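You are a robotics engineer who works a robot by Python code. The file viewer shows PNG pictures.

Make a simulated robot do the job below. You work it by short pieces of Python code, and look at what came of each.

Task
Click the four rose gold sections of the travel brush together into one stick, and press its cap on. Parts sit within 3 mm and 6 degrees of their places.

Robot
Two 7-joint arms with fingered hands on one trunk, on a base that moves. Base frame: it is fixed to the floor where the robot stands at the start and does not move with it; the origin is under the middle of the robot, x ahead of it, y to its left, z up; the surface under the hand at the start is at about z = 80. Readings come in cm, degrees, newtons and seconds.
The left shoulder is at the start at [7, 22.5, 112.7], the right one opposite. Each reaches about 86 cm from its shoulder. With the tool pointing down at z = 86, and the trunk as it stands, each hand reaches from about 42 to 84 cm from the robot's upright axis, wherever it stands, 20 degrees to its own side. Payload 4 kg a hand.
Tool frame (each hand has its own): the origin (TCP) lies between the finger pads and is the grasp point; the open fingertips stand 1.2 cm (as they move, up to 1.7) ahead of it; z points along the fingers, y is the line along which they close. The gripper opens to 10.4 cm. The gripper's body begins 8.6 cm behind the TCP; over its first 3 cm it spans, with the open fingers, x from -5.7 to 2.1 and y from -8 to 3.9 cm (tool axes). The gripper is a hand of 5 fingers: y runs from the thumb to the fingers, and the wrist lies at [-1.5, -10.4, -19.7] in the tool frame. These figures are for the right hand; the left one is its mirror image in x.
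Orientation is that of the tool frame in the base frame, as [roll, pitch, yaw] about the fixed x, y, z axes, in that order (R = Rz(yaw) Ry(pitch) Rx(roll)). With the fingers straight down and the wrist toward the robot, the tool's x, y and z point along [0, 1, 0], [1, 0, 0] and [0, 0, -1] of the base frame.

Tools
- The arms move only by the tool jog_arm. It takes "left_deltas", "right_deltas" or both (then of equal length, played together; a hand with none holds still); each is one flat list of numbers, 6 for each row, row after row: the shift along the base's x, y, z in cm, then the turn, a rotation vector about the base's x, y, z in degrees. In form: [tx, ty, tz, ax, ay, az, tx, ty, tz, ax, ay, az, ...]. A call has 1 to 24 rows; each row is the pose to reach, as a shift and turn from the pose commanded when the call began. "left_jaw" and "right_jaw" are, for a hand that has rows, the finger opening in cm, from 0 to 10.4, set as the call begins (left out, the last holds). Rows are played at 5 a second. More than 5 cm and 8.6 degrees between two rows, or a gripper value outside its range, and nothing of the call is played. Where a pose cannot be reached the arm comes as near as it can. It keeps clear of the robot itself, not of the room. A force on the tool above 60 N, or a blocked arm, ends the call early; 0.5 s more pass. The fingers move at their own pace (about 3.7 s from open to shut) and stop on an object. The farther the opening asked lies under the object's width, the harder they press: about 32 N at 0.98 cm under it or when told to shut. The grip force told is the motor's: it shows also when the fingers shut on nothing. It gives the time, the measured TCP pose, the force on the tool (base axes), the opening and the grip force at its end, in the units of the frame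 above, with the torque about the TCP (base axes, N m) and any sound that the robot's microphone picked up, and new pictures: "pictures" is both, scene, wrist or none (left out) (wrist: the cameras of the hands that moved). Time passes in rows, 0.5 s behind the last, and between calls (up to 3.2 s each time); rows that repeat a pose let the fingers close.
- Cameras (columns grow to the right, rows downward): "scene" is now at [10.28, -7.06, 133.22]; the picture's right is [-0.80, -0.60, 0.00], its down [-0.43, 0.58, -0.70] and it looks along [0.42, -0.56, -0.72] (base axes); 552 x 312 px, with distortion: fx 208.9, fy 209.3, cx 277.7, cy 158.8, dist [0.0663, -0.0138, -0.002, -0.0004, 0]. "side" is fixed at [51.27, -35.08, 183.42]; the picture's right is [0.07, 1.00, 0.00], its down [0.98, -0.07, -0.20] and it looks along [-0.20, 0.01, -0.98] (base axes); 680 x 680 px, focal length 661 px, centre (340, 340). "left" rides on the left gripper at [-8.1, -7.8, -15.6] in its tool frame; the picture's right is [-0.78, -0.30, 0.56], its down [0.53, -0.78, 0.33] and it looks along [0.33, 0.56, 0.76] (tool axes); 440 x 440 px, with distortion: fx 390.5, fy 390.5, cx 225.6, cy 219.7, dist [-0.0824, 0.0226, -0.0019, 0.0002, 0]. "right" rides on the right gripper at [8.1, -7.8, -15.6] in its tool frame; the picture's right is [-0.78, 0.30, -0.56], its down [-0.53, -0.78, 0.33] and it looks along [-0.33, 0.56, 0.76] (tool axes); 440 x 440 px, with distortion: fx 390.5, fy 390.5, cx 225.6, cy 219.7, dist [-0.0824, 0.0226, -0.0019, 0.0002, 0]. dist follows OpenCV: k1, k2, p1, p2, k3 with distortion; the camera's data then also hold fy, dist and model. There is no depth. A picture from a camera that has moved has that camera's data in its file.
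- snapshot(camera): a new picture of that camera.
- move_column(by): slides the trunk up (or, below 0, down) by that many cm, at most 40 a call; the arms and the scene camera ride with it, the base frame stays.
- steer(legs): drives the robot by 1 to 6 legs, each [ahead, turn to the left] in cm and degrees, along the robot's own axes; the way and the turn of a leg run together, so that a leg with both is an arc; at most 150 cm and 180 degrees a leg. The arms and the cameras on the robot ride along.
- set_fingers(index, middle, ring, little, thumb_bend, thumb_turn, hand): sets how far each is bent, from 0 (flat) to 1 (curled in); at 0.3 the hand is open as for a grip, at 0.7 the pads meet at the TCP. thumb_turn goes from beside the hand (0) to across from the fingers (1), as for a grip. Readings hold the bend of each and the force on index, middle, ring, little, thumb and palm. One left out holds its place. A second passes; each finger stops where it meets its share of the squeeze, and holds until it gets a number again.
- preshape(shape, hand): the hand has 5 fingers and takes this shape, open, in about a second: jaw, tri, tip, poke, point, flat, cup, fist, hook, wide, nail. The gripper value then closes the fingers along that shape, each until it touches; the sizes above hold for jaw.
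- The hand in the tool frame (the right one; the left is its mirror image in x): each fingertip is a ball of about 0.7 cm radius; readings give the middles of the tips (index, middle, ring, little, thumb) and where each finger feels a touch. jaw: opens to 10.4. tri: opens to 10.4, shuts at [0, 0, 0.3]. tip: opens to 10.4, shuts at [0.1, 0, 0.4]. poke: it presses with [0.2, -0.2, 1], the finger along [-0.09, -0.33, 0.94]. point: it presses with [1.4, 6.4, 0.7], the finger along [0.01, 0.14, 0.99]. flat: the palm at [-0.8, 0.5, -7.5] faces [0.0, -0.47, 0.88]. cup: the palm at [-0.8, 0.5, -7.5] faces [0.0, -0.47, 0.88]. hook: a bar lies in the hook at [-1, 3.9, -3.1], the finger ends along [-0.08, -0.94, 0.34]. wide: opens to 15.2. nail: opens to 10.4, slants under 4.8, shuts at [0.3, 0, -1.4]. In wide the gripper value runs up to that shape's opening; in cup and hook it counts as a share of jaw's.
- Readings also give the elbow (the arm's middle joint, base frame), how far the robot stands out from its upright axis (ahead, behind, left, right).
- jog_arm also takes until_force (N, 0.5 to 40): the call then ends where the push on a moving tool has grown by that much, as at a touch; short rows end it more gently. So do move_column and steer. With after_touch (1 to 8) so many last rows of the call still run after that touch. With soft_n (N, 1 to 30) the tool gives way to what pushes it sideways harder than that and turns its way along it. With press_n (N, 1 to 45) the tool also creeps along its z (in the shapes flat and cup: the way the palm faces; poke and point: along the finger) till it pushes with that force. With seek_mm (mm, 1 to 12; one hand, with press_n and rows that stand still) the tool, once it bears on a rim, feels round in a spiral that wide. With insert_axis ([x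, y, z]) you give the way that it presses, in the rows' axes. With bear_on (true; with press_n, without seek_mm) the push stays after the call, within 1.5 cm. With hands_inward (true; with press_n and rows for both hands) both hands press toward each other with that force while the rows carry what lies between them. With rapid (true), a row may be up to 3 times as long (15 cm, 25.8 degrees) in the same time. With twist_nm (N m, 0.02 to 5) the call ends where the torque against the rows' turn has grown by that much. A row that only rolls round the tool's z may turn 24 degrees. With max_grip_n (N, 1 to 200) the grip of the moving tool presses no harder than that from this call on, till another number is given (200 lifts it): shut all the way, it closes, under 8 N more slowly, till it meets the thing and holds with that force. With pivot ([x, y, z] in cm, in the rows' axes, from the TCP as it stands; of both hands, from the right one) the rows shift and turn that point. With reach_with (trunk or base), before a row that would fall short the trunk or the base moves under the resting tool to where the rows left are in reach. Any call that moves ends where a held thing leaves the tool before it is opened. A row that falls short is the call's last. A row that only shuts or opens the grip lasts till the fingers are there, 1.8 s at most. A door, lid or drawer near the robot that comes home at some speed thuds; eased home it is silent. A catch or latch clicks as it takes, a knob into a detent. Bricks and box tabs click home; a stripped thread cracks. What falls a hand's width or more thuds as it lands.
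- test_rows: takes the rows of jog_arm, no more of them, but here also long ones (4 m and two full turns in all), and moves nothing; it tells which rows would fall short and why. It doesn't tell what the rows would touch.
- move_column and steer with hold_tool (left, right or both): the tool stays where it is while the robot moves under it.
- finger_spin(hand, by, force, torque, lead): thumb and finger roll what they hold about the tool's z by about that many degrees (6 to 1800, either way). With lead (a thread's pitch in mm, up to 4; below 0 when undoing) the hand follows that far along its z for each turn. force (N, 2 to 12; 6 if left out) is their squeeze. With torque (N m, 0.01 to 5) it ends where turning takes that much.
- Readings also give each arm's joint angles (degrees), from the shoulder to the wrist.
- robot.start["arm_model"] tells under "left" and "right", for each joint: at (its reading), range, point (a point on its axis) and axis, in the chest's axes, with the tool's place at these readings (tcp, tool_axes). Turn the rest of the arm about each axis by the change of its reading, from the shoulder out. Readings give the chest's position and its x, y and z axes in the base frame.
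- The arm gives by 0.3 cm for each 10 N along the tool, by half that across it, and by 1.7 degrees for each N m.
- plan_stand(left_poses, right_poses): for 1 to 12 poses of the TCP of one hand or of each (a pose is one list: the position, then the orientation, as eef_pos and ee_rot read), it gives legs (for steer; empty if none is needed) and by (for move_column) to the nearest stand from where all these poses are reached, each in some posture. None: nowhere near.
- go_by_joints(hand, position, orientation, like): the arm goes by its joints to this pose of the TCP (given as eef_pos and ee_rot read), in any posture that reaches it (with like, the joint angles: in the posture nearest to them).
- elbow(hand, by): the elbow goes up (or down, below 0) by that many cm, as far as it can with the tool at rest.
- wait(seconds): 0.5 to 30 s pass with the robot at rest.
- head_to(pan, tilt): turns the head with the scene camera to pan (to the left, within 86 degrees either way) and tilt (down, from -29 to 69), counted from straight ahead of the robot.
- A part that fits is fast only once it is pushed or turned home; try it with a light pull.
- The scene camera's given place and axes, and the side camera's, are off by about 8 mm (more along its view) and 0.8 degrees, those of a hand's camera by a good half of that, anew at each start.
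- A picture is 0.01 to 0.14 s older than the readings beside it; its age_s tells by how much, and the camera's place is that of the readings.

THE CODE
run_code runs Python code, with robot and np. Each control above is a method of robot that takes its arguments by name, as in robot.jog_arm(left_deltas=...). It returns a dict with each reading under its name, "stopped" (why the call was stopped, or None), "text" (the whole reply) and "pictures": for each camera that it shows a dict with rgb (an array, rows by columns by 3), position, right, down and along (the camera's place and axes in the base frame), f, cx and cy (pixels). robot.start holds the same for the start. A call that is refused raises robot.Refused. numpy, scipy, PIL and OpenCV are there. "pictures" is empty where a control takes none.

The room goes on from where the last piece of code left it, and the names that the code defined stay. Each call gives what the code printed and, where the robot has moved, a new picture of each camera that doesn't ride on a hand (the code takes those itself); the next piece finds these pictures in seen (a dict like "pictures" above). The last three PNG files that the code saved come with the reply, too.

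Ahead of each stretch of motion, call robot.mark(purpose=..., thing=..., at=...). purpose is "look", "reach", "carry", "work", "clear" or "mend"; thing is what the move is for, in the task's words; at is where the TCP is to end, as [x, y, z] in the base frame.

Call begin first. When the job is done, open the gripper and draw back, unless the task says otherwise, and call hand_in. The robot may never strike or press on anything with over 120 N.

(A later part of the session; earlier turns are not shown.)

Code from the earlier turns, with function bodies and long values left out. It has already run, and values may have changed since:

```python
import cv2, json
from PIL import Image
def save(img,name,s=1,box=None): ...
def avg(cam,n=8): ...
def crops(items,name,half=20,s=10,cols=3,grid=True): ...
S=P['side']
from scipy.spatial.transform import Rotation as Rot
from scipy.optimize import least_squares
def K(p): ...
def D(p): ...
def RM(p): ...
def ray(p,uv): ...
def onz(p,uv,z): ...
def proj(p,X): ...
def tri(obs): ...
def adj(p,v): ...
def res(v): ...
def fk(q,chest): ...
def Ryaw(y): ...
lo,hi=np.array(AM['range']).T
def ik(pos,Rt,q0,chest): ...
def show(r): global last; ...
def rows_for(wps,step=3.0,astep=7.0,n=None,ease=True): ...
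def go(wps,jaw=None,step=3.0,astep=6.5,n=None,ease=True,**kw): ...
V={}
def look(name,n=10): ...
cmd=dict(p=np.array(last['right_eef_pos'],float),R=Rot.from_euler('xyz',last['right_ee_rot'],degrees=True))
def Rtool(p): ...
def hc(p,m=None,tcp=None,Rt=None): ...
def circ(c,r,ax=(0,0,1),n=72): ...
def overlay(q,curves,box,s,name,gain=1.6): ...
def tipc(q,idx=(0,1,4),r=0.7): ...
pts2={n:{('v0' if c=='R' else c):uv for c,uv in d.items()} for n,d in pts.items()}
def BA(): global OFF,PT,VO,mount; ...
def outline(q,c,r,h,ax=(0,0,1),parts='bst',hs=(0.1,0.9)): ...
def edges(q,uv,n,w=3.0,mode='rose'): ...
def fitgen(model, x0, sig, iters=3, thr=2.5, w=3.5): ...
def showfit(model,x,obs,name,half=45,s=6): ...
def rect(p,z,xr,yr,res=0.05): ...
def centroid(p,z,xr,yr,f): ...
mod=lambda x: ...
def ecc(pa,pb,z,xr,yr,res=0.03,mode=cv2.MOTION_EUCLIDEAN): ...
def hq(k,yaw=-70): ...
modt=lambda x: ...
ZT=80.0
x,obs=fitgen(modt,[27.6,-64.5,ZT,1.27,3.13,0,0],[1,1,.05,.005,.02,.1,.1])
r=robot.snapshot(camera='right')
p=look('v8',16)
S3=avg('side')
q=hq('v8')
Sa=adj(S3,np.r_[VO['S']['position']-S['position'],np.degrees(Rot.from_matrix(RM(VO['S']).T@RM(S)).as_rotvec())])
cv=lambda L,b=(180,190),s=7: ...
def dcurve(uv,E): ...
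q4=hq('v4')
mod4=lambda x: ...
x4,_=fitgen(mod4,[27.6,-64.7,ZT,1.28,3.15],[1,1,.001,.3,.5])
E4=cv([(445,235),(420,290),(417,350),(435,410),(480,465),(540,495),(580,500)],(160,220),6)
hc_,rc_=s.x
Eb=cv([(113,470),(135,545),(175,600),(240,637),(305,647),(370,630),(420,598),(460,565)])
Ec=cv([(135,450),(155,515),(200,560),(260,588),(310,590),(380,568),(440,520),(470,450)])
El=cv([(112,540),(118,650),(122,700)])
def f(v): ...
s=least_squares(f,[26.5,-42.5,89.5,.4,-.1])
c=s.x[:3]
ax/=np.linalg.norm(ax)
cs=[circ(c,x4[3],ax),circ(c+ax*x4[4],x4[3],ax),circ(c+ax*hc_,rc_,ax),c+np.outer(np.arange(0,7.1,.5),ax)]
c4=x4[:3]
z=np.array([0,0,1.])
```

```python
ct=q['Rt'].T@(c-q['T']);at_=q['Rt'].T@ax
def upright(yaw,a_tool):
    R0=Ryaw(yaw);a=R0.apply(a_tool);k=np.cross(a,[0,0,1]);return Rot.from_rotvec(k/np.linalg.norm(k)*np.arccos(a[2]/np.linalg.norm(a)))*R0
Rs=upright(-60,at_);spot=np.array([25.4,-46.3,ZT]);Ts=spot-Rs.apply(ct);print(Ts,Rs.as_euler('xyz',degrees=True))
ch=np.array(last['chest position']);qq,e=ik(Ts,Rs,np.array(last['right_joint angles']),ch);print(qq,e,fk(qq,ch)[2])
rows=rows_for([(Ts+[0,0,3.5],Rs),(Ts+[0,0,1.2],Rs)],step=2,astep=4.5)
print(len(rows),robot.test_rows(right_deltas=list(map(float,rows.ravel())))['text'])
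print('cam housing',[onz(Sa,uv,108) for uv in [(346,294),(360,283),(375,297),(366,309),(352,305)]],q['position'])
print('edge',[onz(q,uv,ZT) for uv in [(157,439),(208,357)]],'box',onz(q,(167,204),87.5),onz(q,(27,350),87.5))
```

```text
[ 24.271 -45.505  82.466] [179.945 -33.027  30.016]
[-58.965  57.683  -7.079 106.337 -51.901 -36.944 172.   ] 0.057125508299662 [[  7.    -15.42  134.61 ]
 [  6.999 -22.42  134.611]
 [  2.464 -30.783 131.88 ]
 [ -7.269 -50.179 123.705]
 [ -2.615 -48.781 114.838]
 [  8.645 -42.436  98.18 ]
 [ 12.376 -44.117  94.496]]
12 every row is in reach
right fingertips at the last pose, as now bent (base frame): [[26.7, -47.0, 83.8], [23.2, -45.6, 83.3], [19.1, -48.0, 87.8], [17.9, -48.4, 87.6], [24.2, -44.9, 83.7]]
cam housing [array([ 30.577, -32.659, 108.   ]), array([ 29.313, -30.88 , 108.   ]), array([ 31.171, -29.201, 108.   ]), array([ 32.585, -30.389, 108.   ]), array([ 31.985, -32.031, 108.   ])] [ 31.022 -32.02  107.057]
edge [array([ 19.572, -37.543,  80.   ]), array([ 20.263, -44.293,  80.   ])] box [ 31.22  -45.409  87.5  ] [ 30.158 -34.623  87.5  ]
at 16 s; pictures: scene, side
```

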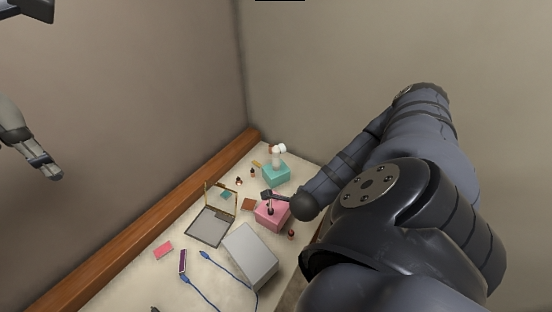

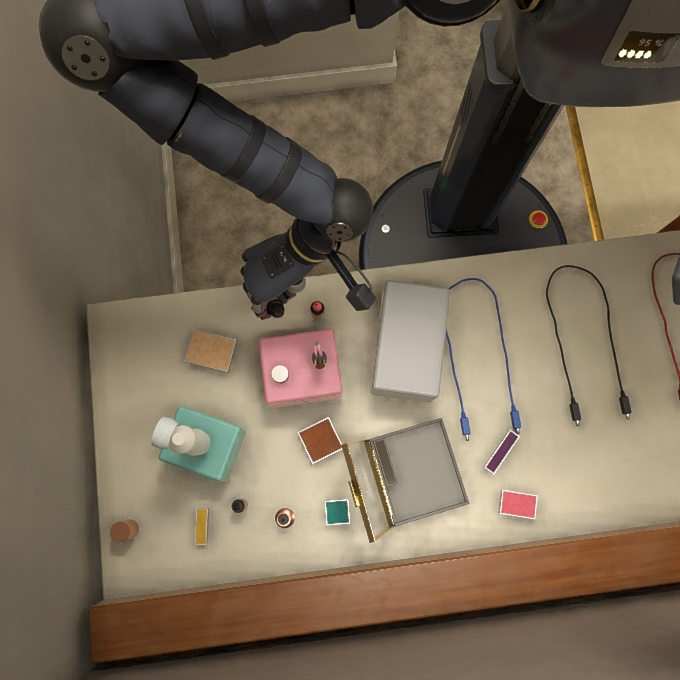

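```python
def sim(rows,q0=None):
    q_=np.array(last['right_joint angles'] if q0 is None else q0,float);ch=np.array(last['chest position'])
    for rw in rows:
        pos=cmd['p']+rw[:3];Rt=(Rot.from_rotvec(np.radians(rw[3:]))*cmd['R']).as_matrix();qp=q_.copy();ep=fk(qp,ch)[2][3]
        def f(q):
            p,Rm,ps=fk(q,ch);return np.r_[(p-pos)*10,Rot.from_matrix(Rm@Rt.T).as_rotvec()*300,(q-qp)*0.05]
        q_=least_squares(f,np.clip(qp,lo+.1,hi-.1),bounds=(lo,hi)).x
    return q_.round(0),fk(q_,ch)[2][3].round(0),fk(q_,ch)[2][5].round(0)
for yaw in [-60,-50,-40]:
    Rs=upright(yaw,at_);Ts=spot-Rs.apply(ct)
    rows=rows_for([(Ts+[0,0,3.5],Rs),(Ts,Rs)],step=2,astep=4.5)
    print(yaw,sim(rows),robot.test_rows(right_deltas=list(map(float,rows.ravel())))['text'][:60])
```

```text
-60 (array([  73.,   95., -147.,  119.,  -27.,  -47.,  172.]), array([  5., -55., 134.]), array([ 14., -43., 106.])) every row is in reach
right fingertips at the last pose, as 
-50 (array([  72.,   95., -147.,  117.,  -35.,  -41.,  172.]), array([  5., -55., 134.]), array([ 13., -45., 106.])) every row is in reach
right fingertips at the last pose, as 
-40 (array([  72.,   96., -147.,  115.,  -44.,  -35.,  172.]), array([  4., -55., 134.]), array([ 13., -46., 105.])) every row is in reach
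right fingertips at the last pose, as
at 16 s; pictures: scene, side
```

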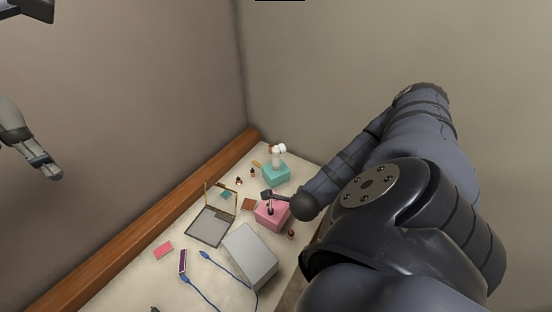

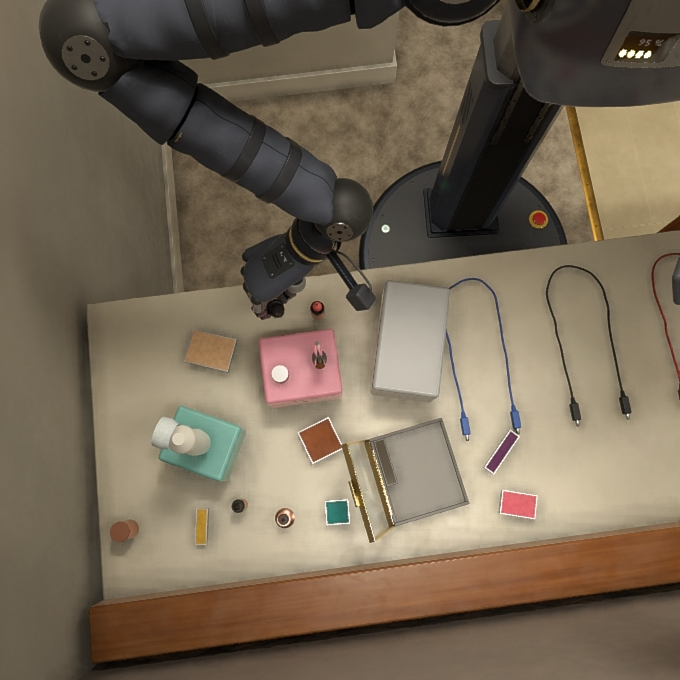

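```python
for sp in [(25.4,-46.3),(27.6,-64.5),(31,-65),(34,-65)]:
  for yaw in [-70,-60,-45]:
    Rs=upright(yaw,at_);Ts=np.r_[sp,ZT]-Rs.apply(ct)
    rows=rows_for([(Ts+[0,0,5],Rs),(Ts,Rs)],step=2.5,astep=4.5)
    print(sp,yaw,sim(rows),robot.test_rows(right_deltas=list(map(float,rows.ravel())))['text'][:22])
```

```text
(25.4, -46.3) -70 (array([  75.,   96., -147.,  122.,  -18.,  -51.,  172.]), array([  5., -55., 134.]), array([ 14., -42., 107.])) every row is in reach

(25.4, -46.3) -60 (array([  73.,   95., -147.,  119.,  -27.,  -47.,  172.]), array([  5., -55., 134.]), array([ 14., -43., 106.])) every row is in reach

(25.4, -46.3) -45 (array([  72.,   96., -147.,  116.,  -40.,  -38.,  172.]), array([  4., -55., 134.]), array([ 13., -45., 106.])) every row is in reach

(27.6, -64.5) -70 (array([  86.,  104., -147.,   96.,  -20.,  -23.,  172.]), array([ -0., -55., 133.]), array([ 15., -57., 106.])) every row is in reach

(27.6, -64.5) -60 (array([ 140.,  146., -147.,   76.,   90.,  -20.,    2.]), array([ -9., -42., 113.]), array([ 11., -61.,  98.])) every row is in reach

(27.6, -64.5) -45 (array([ 143.,  141., -147.,   65.,  -67.,   34.,  149.]), array([ -6., -44., 114.]), array([ 10., -65.,  98.])) every row is in reach

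(31, -65) -70 (array([  86.,   98., -147.,   94.,  -15.,  -24.,  172.]), array([  4., -55., 133.]), array([ 18., -58., 106.])) every row is in reach

(31, -65) -60 (array([  88.,  101., -147.,   92.,  -25.,  -16.,  172.]), array([  2., -55., 133.]), array([ 17., -59., 107.])) every row is in reach

(31, -65) -45 (array([ 151.,  141., -147.,   62.,  -75.,   36.,  154.]), array([ -4., -44., 112.]), array([ 14., -66.,  98.])) every row is in reach

(34, -65) -70 (array([  86.,   92., -147.,   91.,  -10.,  -25.,  172.]), array([  7., -55., 133.]), array([ 21., -58., 106.])) every row is in reach

(34, -65) -60 (array([  87.,   95., -147.,   90.,  -20.,  -18.,  172.]), array([  5., -55., 133.]), array([ 21., -59., 106.])) every row is in reach

(34, -65) -45 (array([  53.,   73., -146.,   60.,   95.,   45.,   74.]), array([ 15., -54., 127.]), array([ 17., -66.,  98.])) every row is in reach
at 16 s; pictures: scene, side
```

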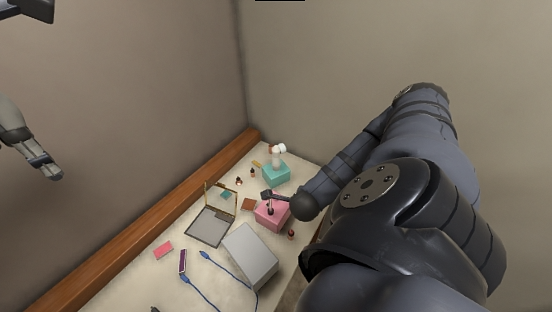

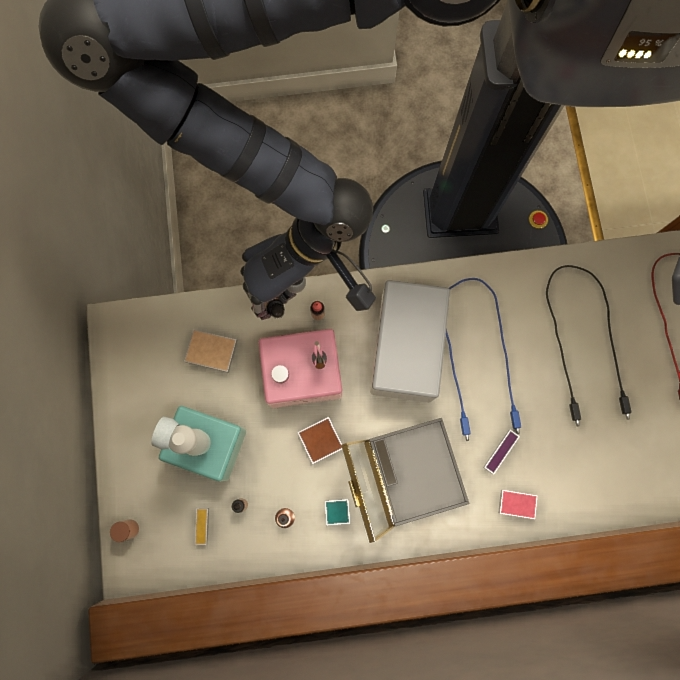

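```python
def postures(pos,Rt,exs=(-12,-6,0,6,12)):
    ch=np.array(last['chest position']);out=[];rng=np.random.default_rng(0)
    for ex in exs:
        def f(q):
            p,Rm,ps=fk(q,ch);return np.r_[(p-pos),Rot.from_matrix(Rm@Rt.T).as_rotvec()*30,ps[3][0]-ex]
        for tr in range(8):
            q0=np.array([20,70,-80,110,0,-50,150.])+rng.normal(0,20,7)*(tr>0)
            s=least_squares(f,q0,method='lm',max_nfev=400);e=fk(s.x,ch)[2][3]
            if s.cost<1e-4 and s.x[5]<0 and e[1]<-40 and 0<s.x[3]<150 and abs(s.x).max()<260: out.append((s.x.round(0),e.round(0)));break
    return out
for sp,yaw in [((25.4,-46.3),-60),((25.4,-46.3),-85),((27.6,-64.5),-85),((34,-65),-85)]:
    Rs=upright(yaw,at_);Ts=np.r_[sp,ZT]-Rs.apply(ct);print(sp,yaw)
    for o in postures(Ts,Rs.as_matrix()): print('   ',o)
```

```text
(25.4, -46.3) -60
    (array([-60.,  45.,   4., 106., -47., -27., 156.]), array([-12., -46., 121.]))
    (array([-58.,  61., -10., 106., -52., -39., 175.]), array([ -6., -51., 124.]))
    (array([-48.,  72., -30., 106., -51., -50., 187.]), array([  0., -54., 126.]))
    (array([-11.,  79., -75., 106., -49., -59., 196.]), array([  6., -55., 127.]))
    (array([  41.,   76., -135.,  106.,  -45.,  -67.,  205.]), array([ 12., -54., 127.]))
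(25.4, -46.3) -85
    (array([-51.,  38.,  -2., 112., -35., -53., 152.]), array([-12., -43., 117.]))
    (array([-47.,  55., -18., 112., -33., -63., 169.]), array([ -6., -49., 120.]))
    (array([-35.,  66., -38., 112., -30., -70., 182.]), array([  0., -52., 122.]))
    (array([ -8.,  73., -72., 112., -26., -75., 193.]), array([  6., -53., 123.]))
    (array([  29.,   72., -115.,  112.,  -21.,  -80.,  204.]), array([ 12., -53., 124.]))
(27.6, -64.5) -85
    (array([-51.,  56.,   6.,  88., -23., -30., 162.]), array([ -6., -50., 122.]))
    (array([-49.,  71., -13.,  88., -29., -38., 188.]), array([  0., -54., 126.]))
    (array([-19.,  82., -56.,  88., -29., -44., 205.]), array([  6., -55., 128.]))
    (array([  55.,   80., -141.,   88.,  -28.,  -50.,  220.]), array([ 12., -55., 129.]))
(34, -65) -85
    (array([-36.,  64., -10.,  84., -15., -34., 162.]), array([  0., -52., 121.]))
    (array([-15.,  77., -46.,  84., -19., -38., 187.]), array([  6., -54., 126.]))
    (array([  44.,   79., -119.,   84.,  -20.,  -43.,  206.]), array([ 12., -54., 128.]))
at 16 s; pictures: none, as the robot has not moved
```

```python
spot=np.array([25.6,-46.3,ZT]);Rs=upright(-60,at_);Ts=spot-Rs.apply(ct)
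robot.mark(purpose='mend',thing='powder section that tilted in the grip: stand it on the table',at=[float(v) for v in Ts.round(1)])
go([(Ts+[0,0,3.5],Rs),(Ts+[0,0,1.2],Rs)],step=1.5,astep=3.0)
p=look('v9'); p['cmd']=cmd['p'].copy();p['cmdR']=cmd['R'];q=hq('v9')
c=q['T']+q['Rt']@ct;ax=q['Rt']@at_
cs=[circ(c,x4[3],ax),circ(c+ax*x4[4],x4[3],ax),circ(c+ax*hc_,rc_,ax),c+np.outer(np.arange(0,7.1,.5),ax)]
SOFF=np.r_[VO['S']['position']-S['position'],np.degrees(Rot.from_matrix(RM(VO['S']).T@RM(S)).as_rotvec())]
Sa=adj(avg('side'),SOFF);u,v=proj(Sa,c)[0].astype(int)
overlay(q,cs,(180,190,290,330),6,'a.png',2.2)
overlay(Sa,cs,(u-25,v-30,u+25,v+20),14,'c.png',1.6);
```

```text
t 23.1 stopped None
  eef_pos [24.44, -45.59, 83.69]
  ee_rot [179.8, -32.9, 30.0]
  ft_force [0.3, 0.0, 0.1]
  wrist_torque [0.0, 0.01, 0.02]
  gripper_width 0.32
  finger_force 31.9
  finger forces [31.7, 17.0, 0.0, 0.0, 24.3, 0.1]
  fingertips [[1.38, 2.48, 0.69], [-1.05, -0.4, -0.24], [-2.48, -0.46, -6.42], [-3.7, -0.61, -7.05], [0.27, -0.49, 0.14]]
  joint angles [-55.5, 23.8, 19.6, 108.7, -4.2, -16.3, 93.8]
  elbow [-16.65, -36.34, 116.37]
  | right_bend: [0.53, 0.74, 1.0, 1.0, 0.68, 1.0]
  | right_touch: [[1.19, 2.31, 0.44], [-0.53, 0.81, -0.38], -, -, [0.32, -0.1, 0.0]]
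  | right joints allow a turn about the tool's z of: [150.0, -300.0]
  | trunk travel left (down, up): [-84.2, 9.8]
  | chest position: [0.02, 0.06, 134.63]
cmd [ 24.471 -45.505  83.666]
at 23 s; pictures: scene, side, w.png, a.png, c.png
```

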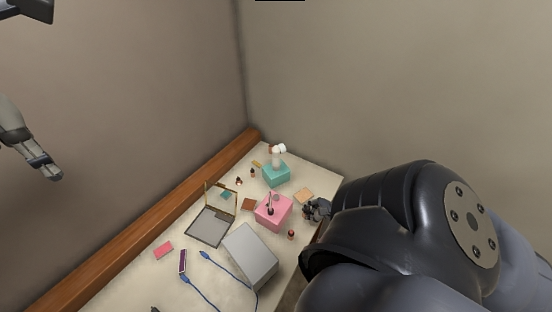

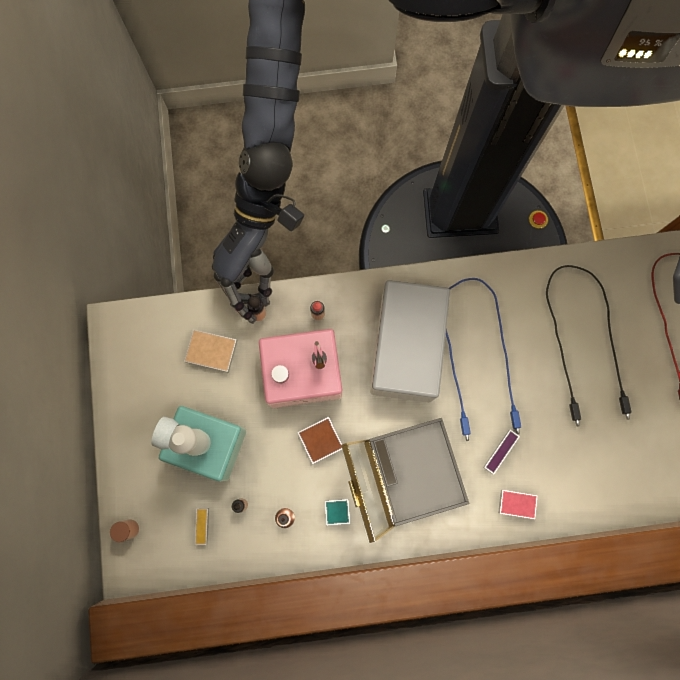

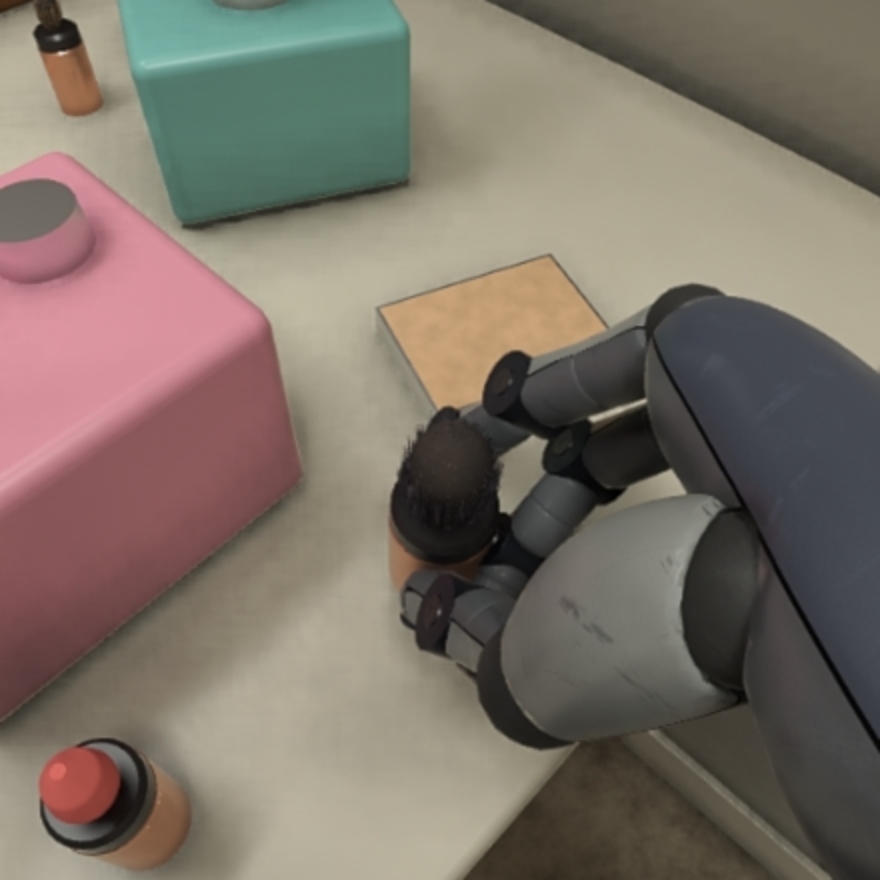

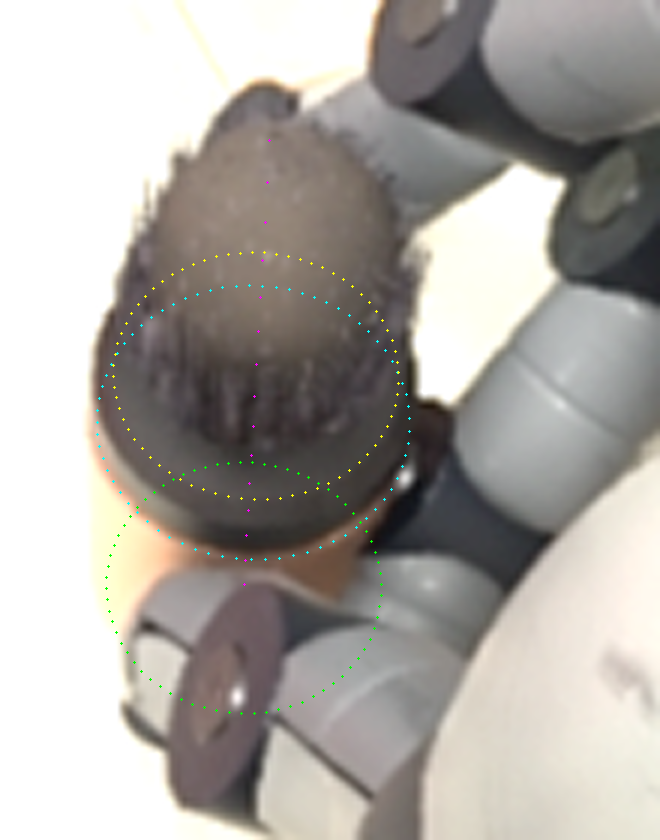

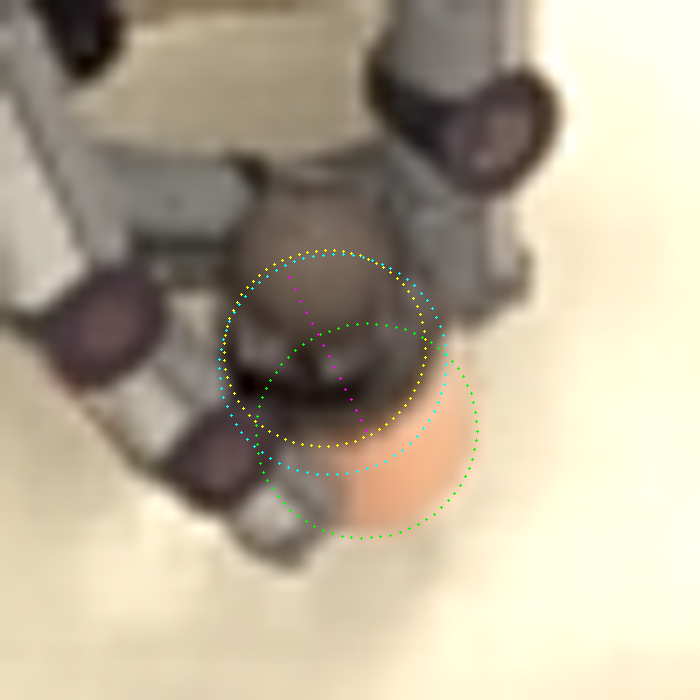

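```python
Rs2=Rot.from_rotvec(np.radians([-0.7,5,0]))*Rs
ct2=Rs.inv().apply(Rs.apply(ct)+[0.15,0.05,-0.05])
Ts=spot-Rs2.apply(ct2)
rows=rows_for([(Ts+[0,0,0.5],Rs2),(Ts+[0,0,-0.7],Rs2)],step=0.15,astep=1.5,n=12,ease=False)
r=robot.jog_arm(right_deltas=list(map(float,rows.ravel())),until_force=2.0);show(r);print(Ts)
cmd['p']=np.array(r['right_eef_pos'],float);cmd['R']=Rs2
p=look('v10'); p['cmd']=cmd['p'].copy();p['cmdR']=cmd['R'];q=hq('v10')
def chk(q,c):
    ax=np.array([0,0,1.])
    cs=[circ(c,x4[3],ax),circ(c+ax*x4[4],x4[3],ax),circ(c+ax*hc_,rc_,ax),c+np.outer(np.arange(0,7.1,.5),ax)]
    Sa=adj(avg('side'),SOFF);u,v=proj(Sa,c)[0].astype(int)
    uu,vv=proj(q,c+ax*3)[0].astype(int)
    Image.fromarray(np.hstack([overlay(q,cs,(uu-70,vv-70,uu+70,vv+70),5,None,1.8),overlay(Sa,cs,(u-25,v-30,u+25,v+20),14,None,1.4)])).save('a.png')
chk(q,spot)
```

```text
t 25.8 stopped None
  eef_pos [24.62, -45.49, 82.02]
  ee_rot [-178.0, -28.4, 28.7]
  ft_force [0.2, 0.6, 0.7]
  wrist_torque [-0.01, -0.02, 0.02]
  gripper_width 0.32
  finger_force 32.0
  finger forces [31.7, 18.6, 0.0, 0.0, 24.5, 0.0]
  fingertips [[1.38, 2.48, 0.69], [-1.05, -0.4, -0.24], [-2.48, -0.46, -6.42], [-3.7, -0.61, -7.05], [0.21, -0.52, 0.13]]
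  joint angles [-53.5, 26.5, 17.0, 107.8, -3.0, -22.4, 92.8]
  elbow [-15.42, -38.07, 115.45]
  | right_bend: [0.53, 0.74, 1.0, 1.0, 0.68, 1.0]
  | right_touch: [[1.22, 2.24, 0.44], [-0.53, 0.72, -0.31], -, -, [0.18, -0.06, 0.0]]
  | right joints allow a turn about the tool's z of: [150.0, -300.0]
  | trunk travel left (down, up): [-84.2, 9.8]
  | chest position: [0.01, 0.06, 134.63]
[ 24.545 -45.524  82.608]
at 26 s; pictures: scene, side, w.png, a.png
```

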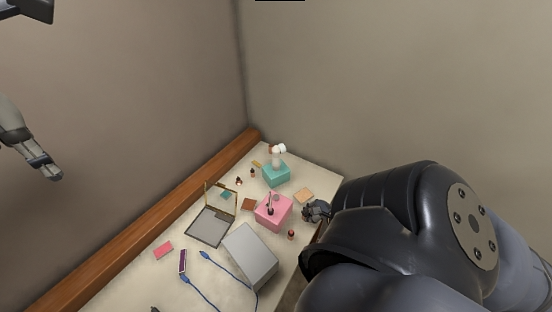

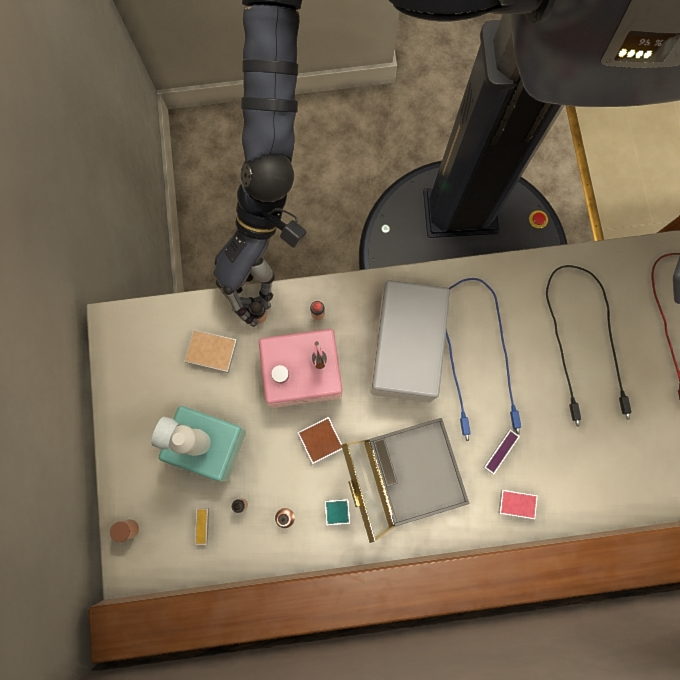

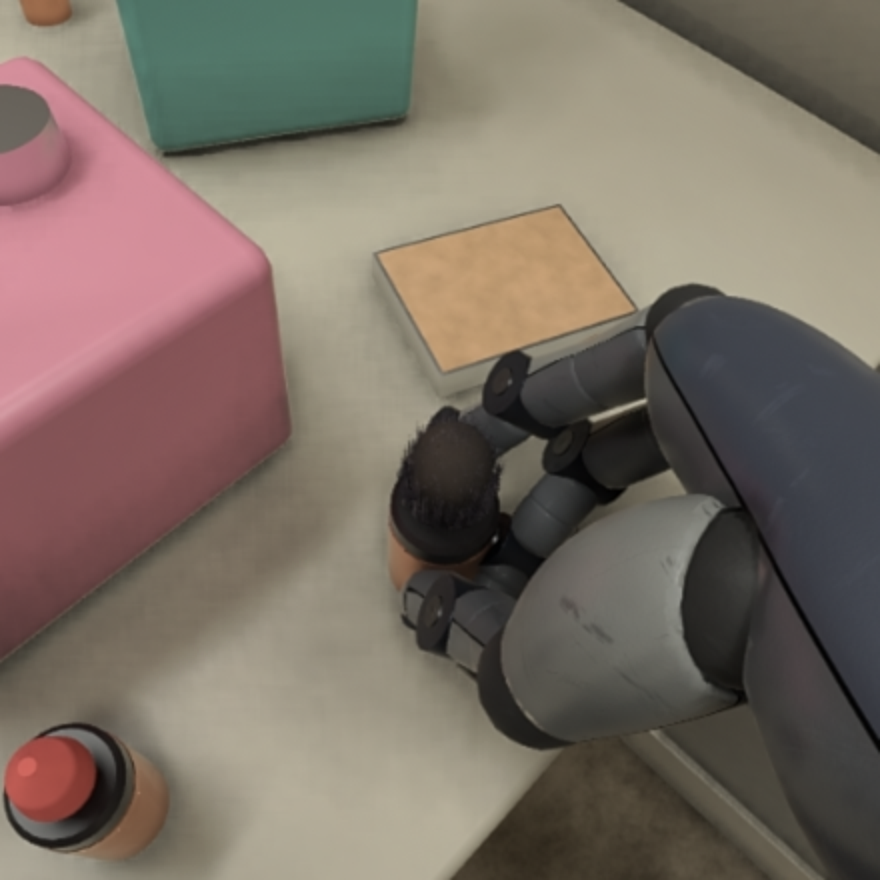

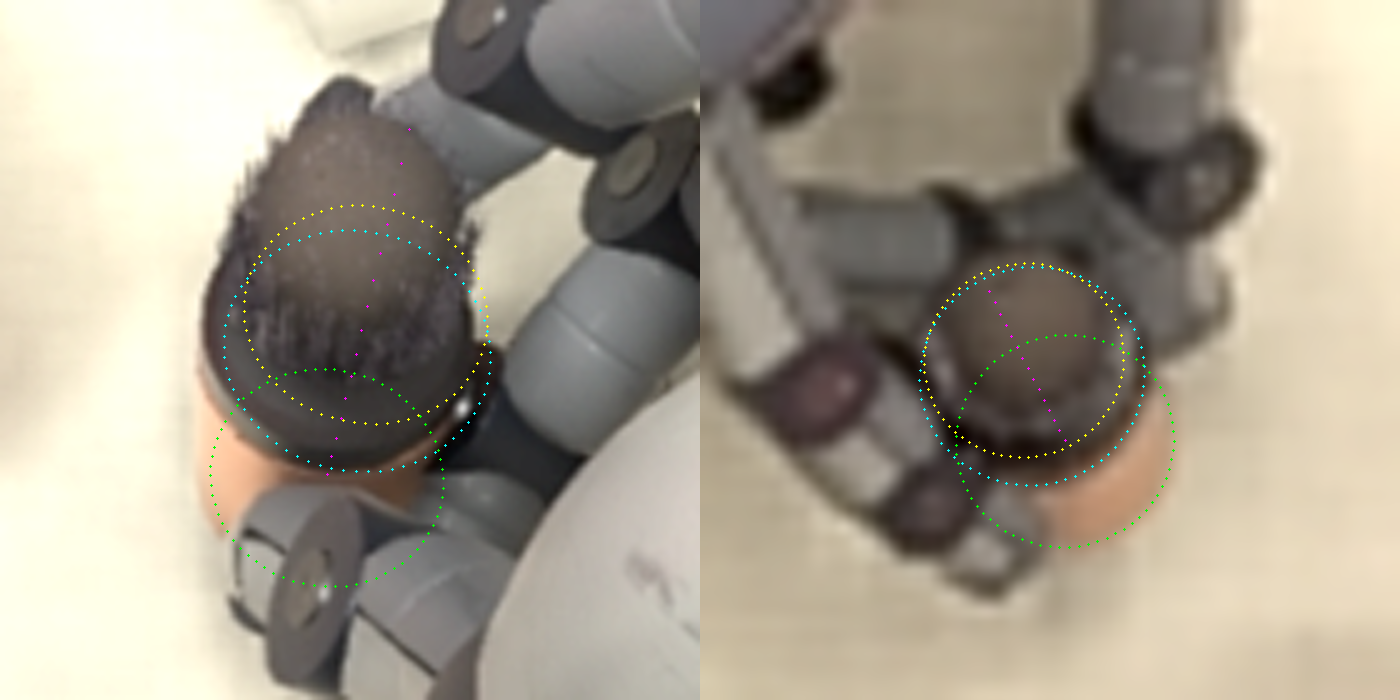

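```python
cmd['p']=Ts+[0,0,-0.7]
Rs3=Rot.from_rotvec(np.radians([2.5,0,0]))*Rs2
rows=rows_for([(cmd['p']+[0,0,-0.2],Rs3),(cmd['p']+[0,0,-0.9],Rs3)],step=0.08,astep=1.5,n=11,ease=False)
r=robot.jog_arm(right_deltas=list(map(float,rows.ravel())),until_force=2.0);show(r)
cmd['p']=np.array(r['right_eef_pos'],float);cmd['R']=Rs3
p=look('v11'); p['cmd']=cmd['p'].copy();p['cmdR']=cmd['R'];q=hq('v11')
chk(q,spot)
```

```text
t 26.9 stopped stopped in row 3 (right hand): the force on the tool changed by as much as was asked; the commanded pose now lies on the row's line, as far along as the tool got
  eef_pos [24.57, -45.54, 82.01]
  ee_rot [-176.0, -29.2, 27.7]
  ft_force [-0.6, -0.7, 1.3]
  wrist_torque [-0.03, 0.02, 0.02]
  gripper_width 0.32
  finger_force 31.5
  finger forces [31.9, 18.7, 0.1, 0.0, 24.7, 0.0]
  fingertips [[1.38, 2.48, 0.69], [-1.05, -0.4, -0.24], [-2.48, -0.46, -6.42], [-3.7, -0.61, -7.05], [0.21, -0.52, 0.13]]
  joint angles [-54.0, 28.3, 16.7, 107.3, -0.5, -21.8, 93.5]
  elbow [-14.99, -38.67, 116.43]
  | right_bend: [0.53, 0.74, 1.0, 1.0, 0.68, 1.0]
  | right_touch: [[1.24, 2.31, 0.43], [-0.53, 0.84, -0.44], -, -, [0.18, -0.12, 0.04]]
  | right joints allow a turn about the tool's z of: [150.0, -310.0]
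  | trunk travel left (down, up): [-84.2, 9.8]
  | chest position: [0.0, 0.07, 134.62]
  | stopped in row 3 (right hand): the force on the tool changed by as much as was asked; the commanded pose now lies on the row's line, as far along as the tool got
at 27 s; pictures: scene, side, w.png, a.png
```

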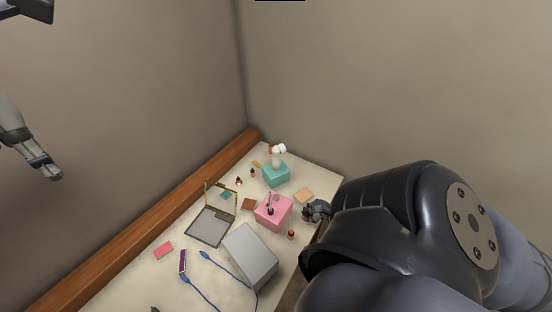

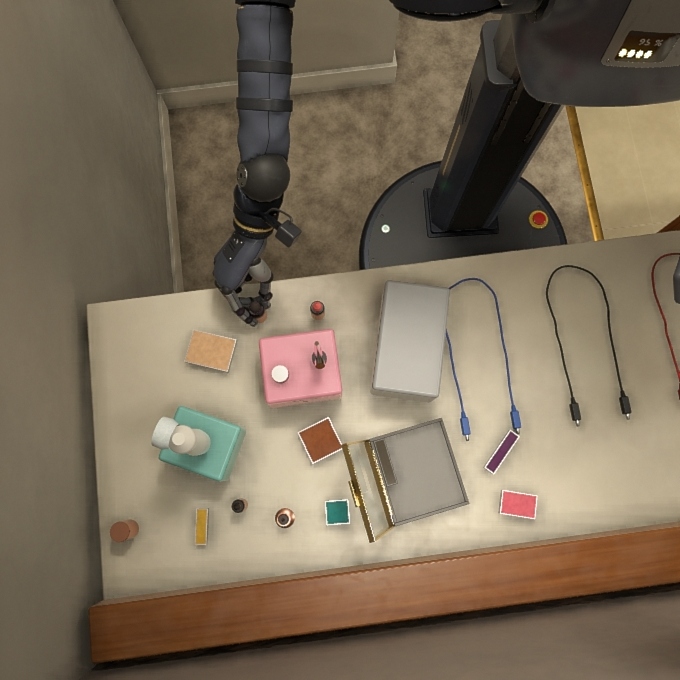

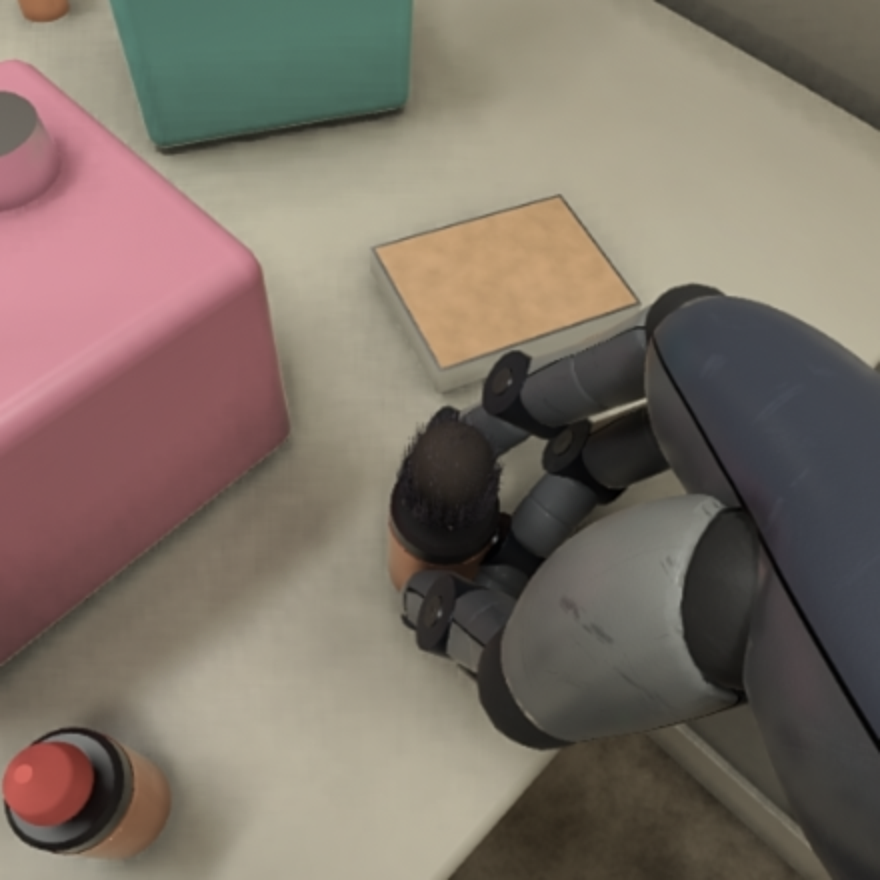

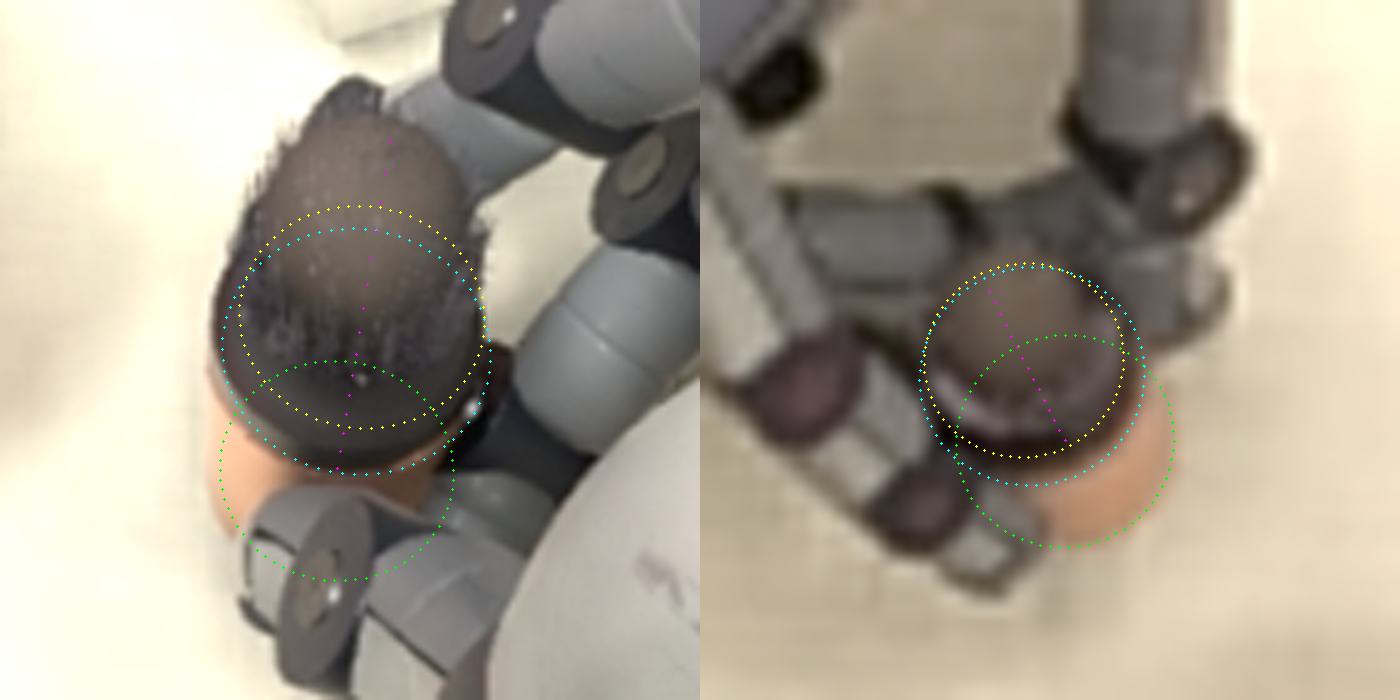

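```python
r=robot.set_fingers(index=0.44,middle=0.46,thumb_bend=0.54,hand='right');show(r)
p=look('v12'); p['cmd']=cmd['p'].copy();p['cmdR']=cmd['R'];q=hc(p)
mod=lambda x:[(q,x[:3],x[3],x[4],(0,0,1),'bst')]
chk(q,spot)
```

```text
t 28.2 stopped None
  eef_pos [24.6, -45.46, 82.06]
  ee_rot [-175.4, -29.6, 27.6]
  ft_force [0.1, 1.1, 1.7]
  wrist_torque [-0.06, 0.0, -0.04]
  gripper_width 5.43
  finger_force 0.2
  finger forces [0.1, 1.4, 0.0, 0.0, 0.0, 0.1]
  fingertips [[0.71, 4.12, 0.55], [-1.08, 3.14, 0.37], [-2.48, -0.46, -6.42], [-3.7, -0.61, -7.05], [-0.36, -2.77, 0.27]]
  joint angles [-54.3, 28.8, 16.6, 107.2, 0.4, -21.4, 93.8]
  elbow [-15.2, -38.78, 116.64]
  | right_mean force: [-0.14, 0.16, 0.43]
  | right_bend: [0.44, 0.51, 1.0, 1.0, 0.53, 1.0]
  | right_touch: [-, [-1.53, 3.06, 1.19], -, -, -]
  | trunk travel left (down, up): [-84.2, 9.8]
  | chest position: [0.0, 0.07, 134.63]
at 28 s; pictures: scene, side, w.png, a.png
```

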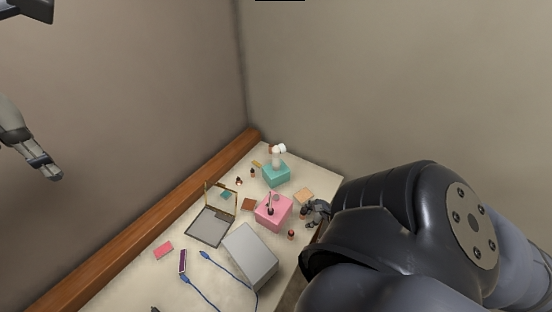

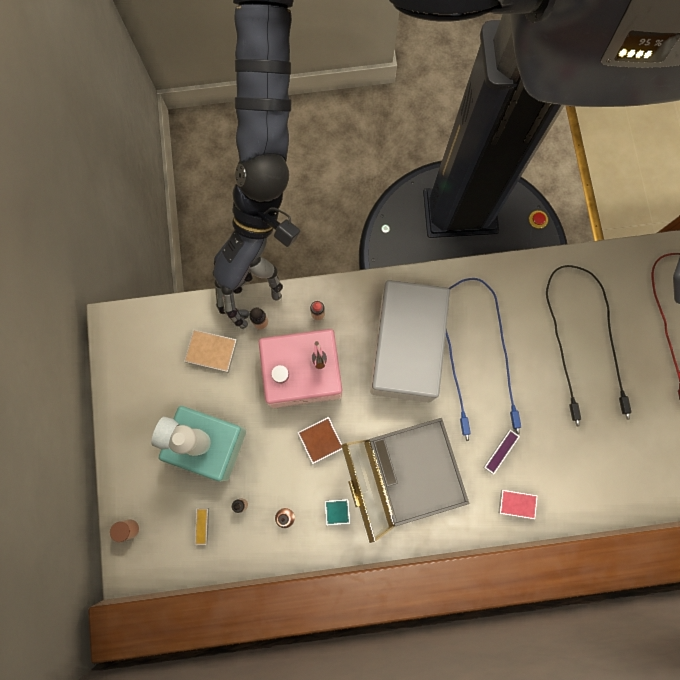

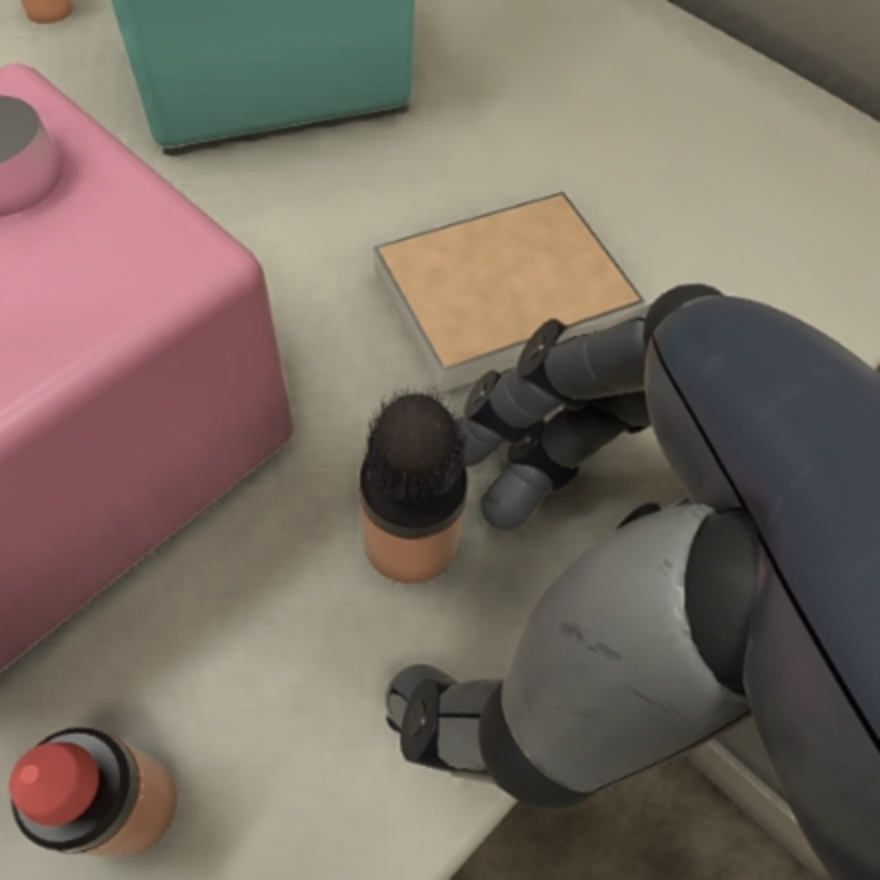

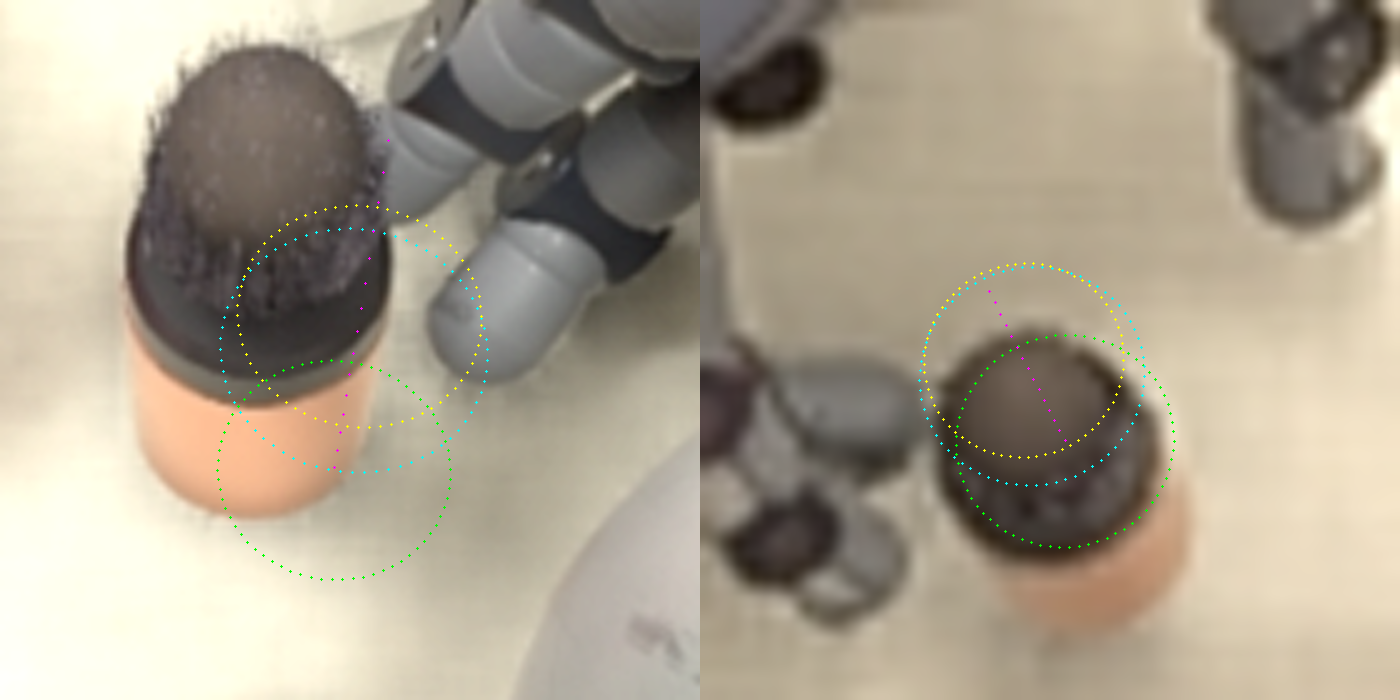

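```python
print(Rs3.as_euler('xyz',degrees=True))
print('table touch',V['v12']['tcp']+Rtool(V['v12'])@np.array([-1.53,3.06,1.19]))
def quad(p,uvs,w=3):
    # refine a 4-corner pan by its colour edge
    uvs=np.array(uvs,float);cen=uvs.mean(0);lines=[]
    for i in range(4):
        a,b=uvs[i],uvs[(i+1)%4];t=(b-a)/np.linalg.norm(b-a);n=np.array([-t[1],t[0]]);n*=np.sign(n@(a-cen))
        uv=a+np.outer(np.linspace(.15,.85,20),b-a);E,W=edges(p,uv,np.tile(n,(20,1)),w);E=E[W>1]
        vx,vy,x0,y0=cv2.fitLine(E.astype(np.float32),cv2.DIST_HUBER,0,.01,.01).ravel();lines.append(np.cross([x0,y0,1],[x0+vx,y0+vy,1]))
    return [tuple((lambda h:h[:2]/h[2])(np.cross(lines[i-1],lines[i]))) for i in range(4)]
order=['n1','n2','n4','n3']
for k,p,uvs in [('v12',V['v12'],[(281,97),(320,149.5),(223,183),(188,124.5)]),('v10',V['v10'],[(279,103),(317.5,154.5),(222,186),(187.5,127.5)]),('S',S3,[(185,360),(193.5,330),(236.5,340),(229,371)]),('v7',V['v7'],[(216,146),(240,195),(181,216),(155.5,161.5)])]:
    cs=quad(p,uvs,2.5);print(k,np.round(cs,1).tolist())
    for n,c in zip(order,cs): pts2[n][k]=c
pts2['n1']['v2']=(23.7,324.8);pts2['n2']['v2']=(60.2,403.5);pts2['n1']['v3']=(31.2,312);pts2['n2']['v3']=(81.5,420.7)
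tipobs=[('v2',0,(227.5,227.6)),('v2',1,(252,245)),('v2',4,(197.5,360.6)),('v12',1,(253,252.3))]
BA()
for n in ['t1','Btip','Bfoot','Etip','Sp','Pfoot','Corner','Cap','White','rod']: print(n,PT[n])
qs=[VO['v7'],VO['v10'],VO['v12'],hc(V['v9'])]
mods=lambda x:[(q,x[:3],x[3],x[4],(0,0,1),'bst') for q in qs]
xs,obs=fitgen(mods,[25.7,-36.75,ZT,1.07,3.1],[1,1,1,.3,.5],w=5)
showfit(mods,xs,obs,'a.png',45,4)
q=VO['v12'];c=onz(q,(205.5,269),ZT)
xp,obs=fitgen(mod,np.r_[c,1.27,3.15],[1,1,.01,.3,.5]);showfit(mod,xp,obs,'b.png',45,6)
```

```text
[-175.39   -29.514   27.702]
table touch [ 25.417 -48.367  80.06 ]
v12 [[280.7, 96.0], [320.5, 149.7], [221.8, 183.3], [188.0, 123.4]]
v10 [[279.1, 102.1], [318.4, 154.9], [221.0, 185.8], [187.5, 126.3]]
S [[184.7, 360.3], [193.4, 329.8], [234.8, 339.7], [226.5, 370.1]]
v7 [[216.2, 144.9], [240.9, 194.6], [181.8, 216.8], [154.2, 160.5]]
40.96279706103954 292
[[ 0.011  0.112  1.504  0.172 -0.285  0.228]
 [ 0.588 -0.3   -1.439 -0.261  0.24  -0.756]
 [-0.266 -0.269  0.209 -0.155  0.124  0.109]
 [-0.143  0.08  -0.011  0.286  0.46  -0.14 ]]
{'v0': array([ 0.018,  0.047, -0.024,  0.016, -0.005,  0.016]), 'v10': array([-0.002, -0.015, -0.038,  0.005,  0.005, -0.003]), 'v12': array([-0.016,  0.003, -0.038,  0.006,  0.005, -0.007]), 'v2': array([-0.028,  0.037,  0.004,  0.007,  0.004, -0.004]), 'v3': array([-0.045, -0.04 ,  0.114,  0.008,  0.001,  0.01 ]), 'v7': array([ 0.09 , -0.013, -0.008, -0.002, -0.006,  0.001])}
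t1 [ 55.677 -37.161  81.326]
Btip [ 57.746 -43.492  84.714]
Bfoot [ 57.773 -43.536  80.309]
Etip [ 55.41  -50.137  85.117]
Sp [ 25.781 -36.714  84.99 ]
Pfoot [ 27.566 -64.314  80.593]
Corner [ 22.078 -74.127  80.102]
Cap [ 57.864 -67.28   84.867]
White [ 45.963 -54.964  99.941]
rod [ 34.818 -36.669 100.257]
fit [ 25.906 -36.653  79.967   1.126   3.243] sd [0.003 0.002 0.023 0.003 0.019] rms px 0.7 n 255
fit [ 26.689 -46.06   80.      1.272   3.176] sd [0.009 0.009 0.01  0.006 0.022] rms px 0.37 n 72
at 28 s; pictures: a.png, b.png
```

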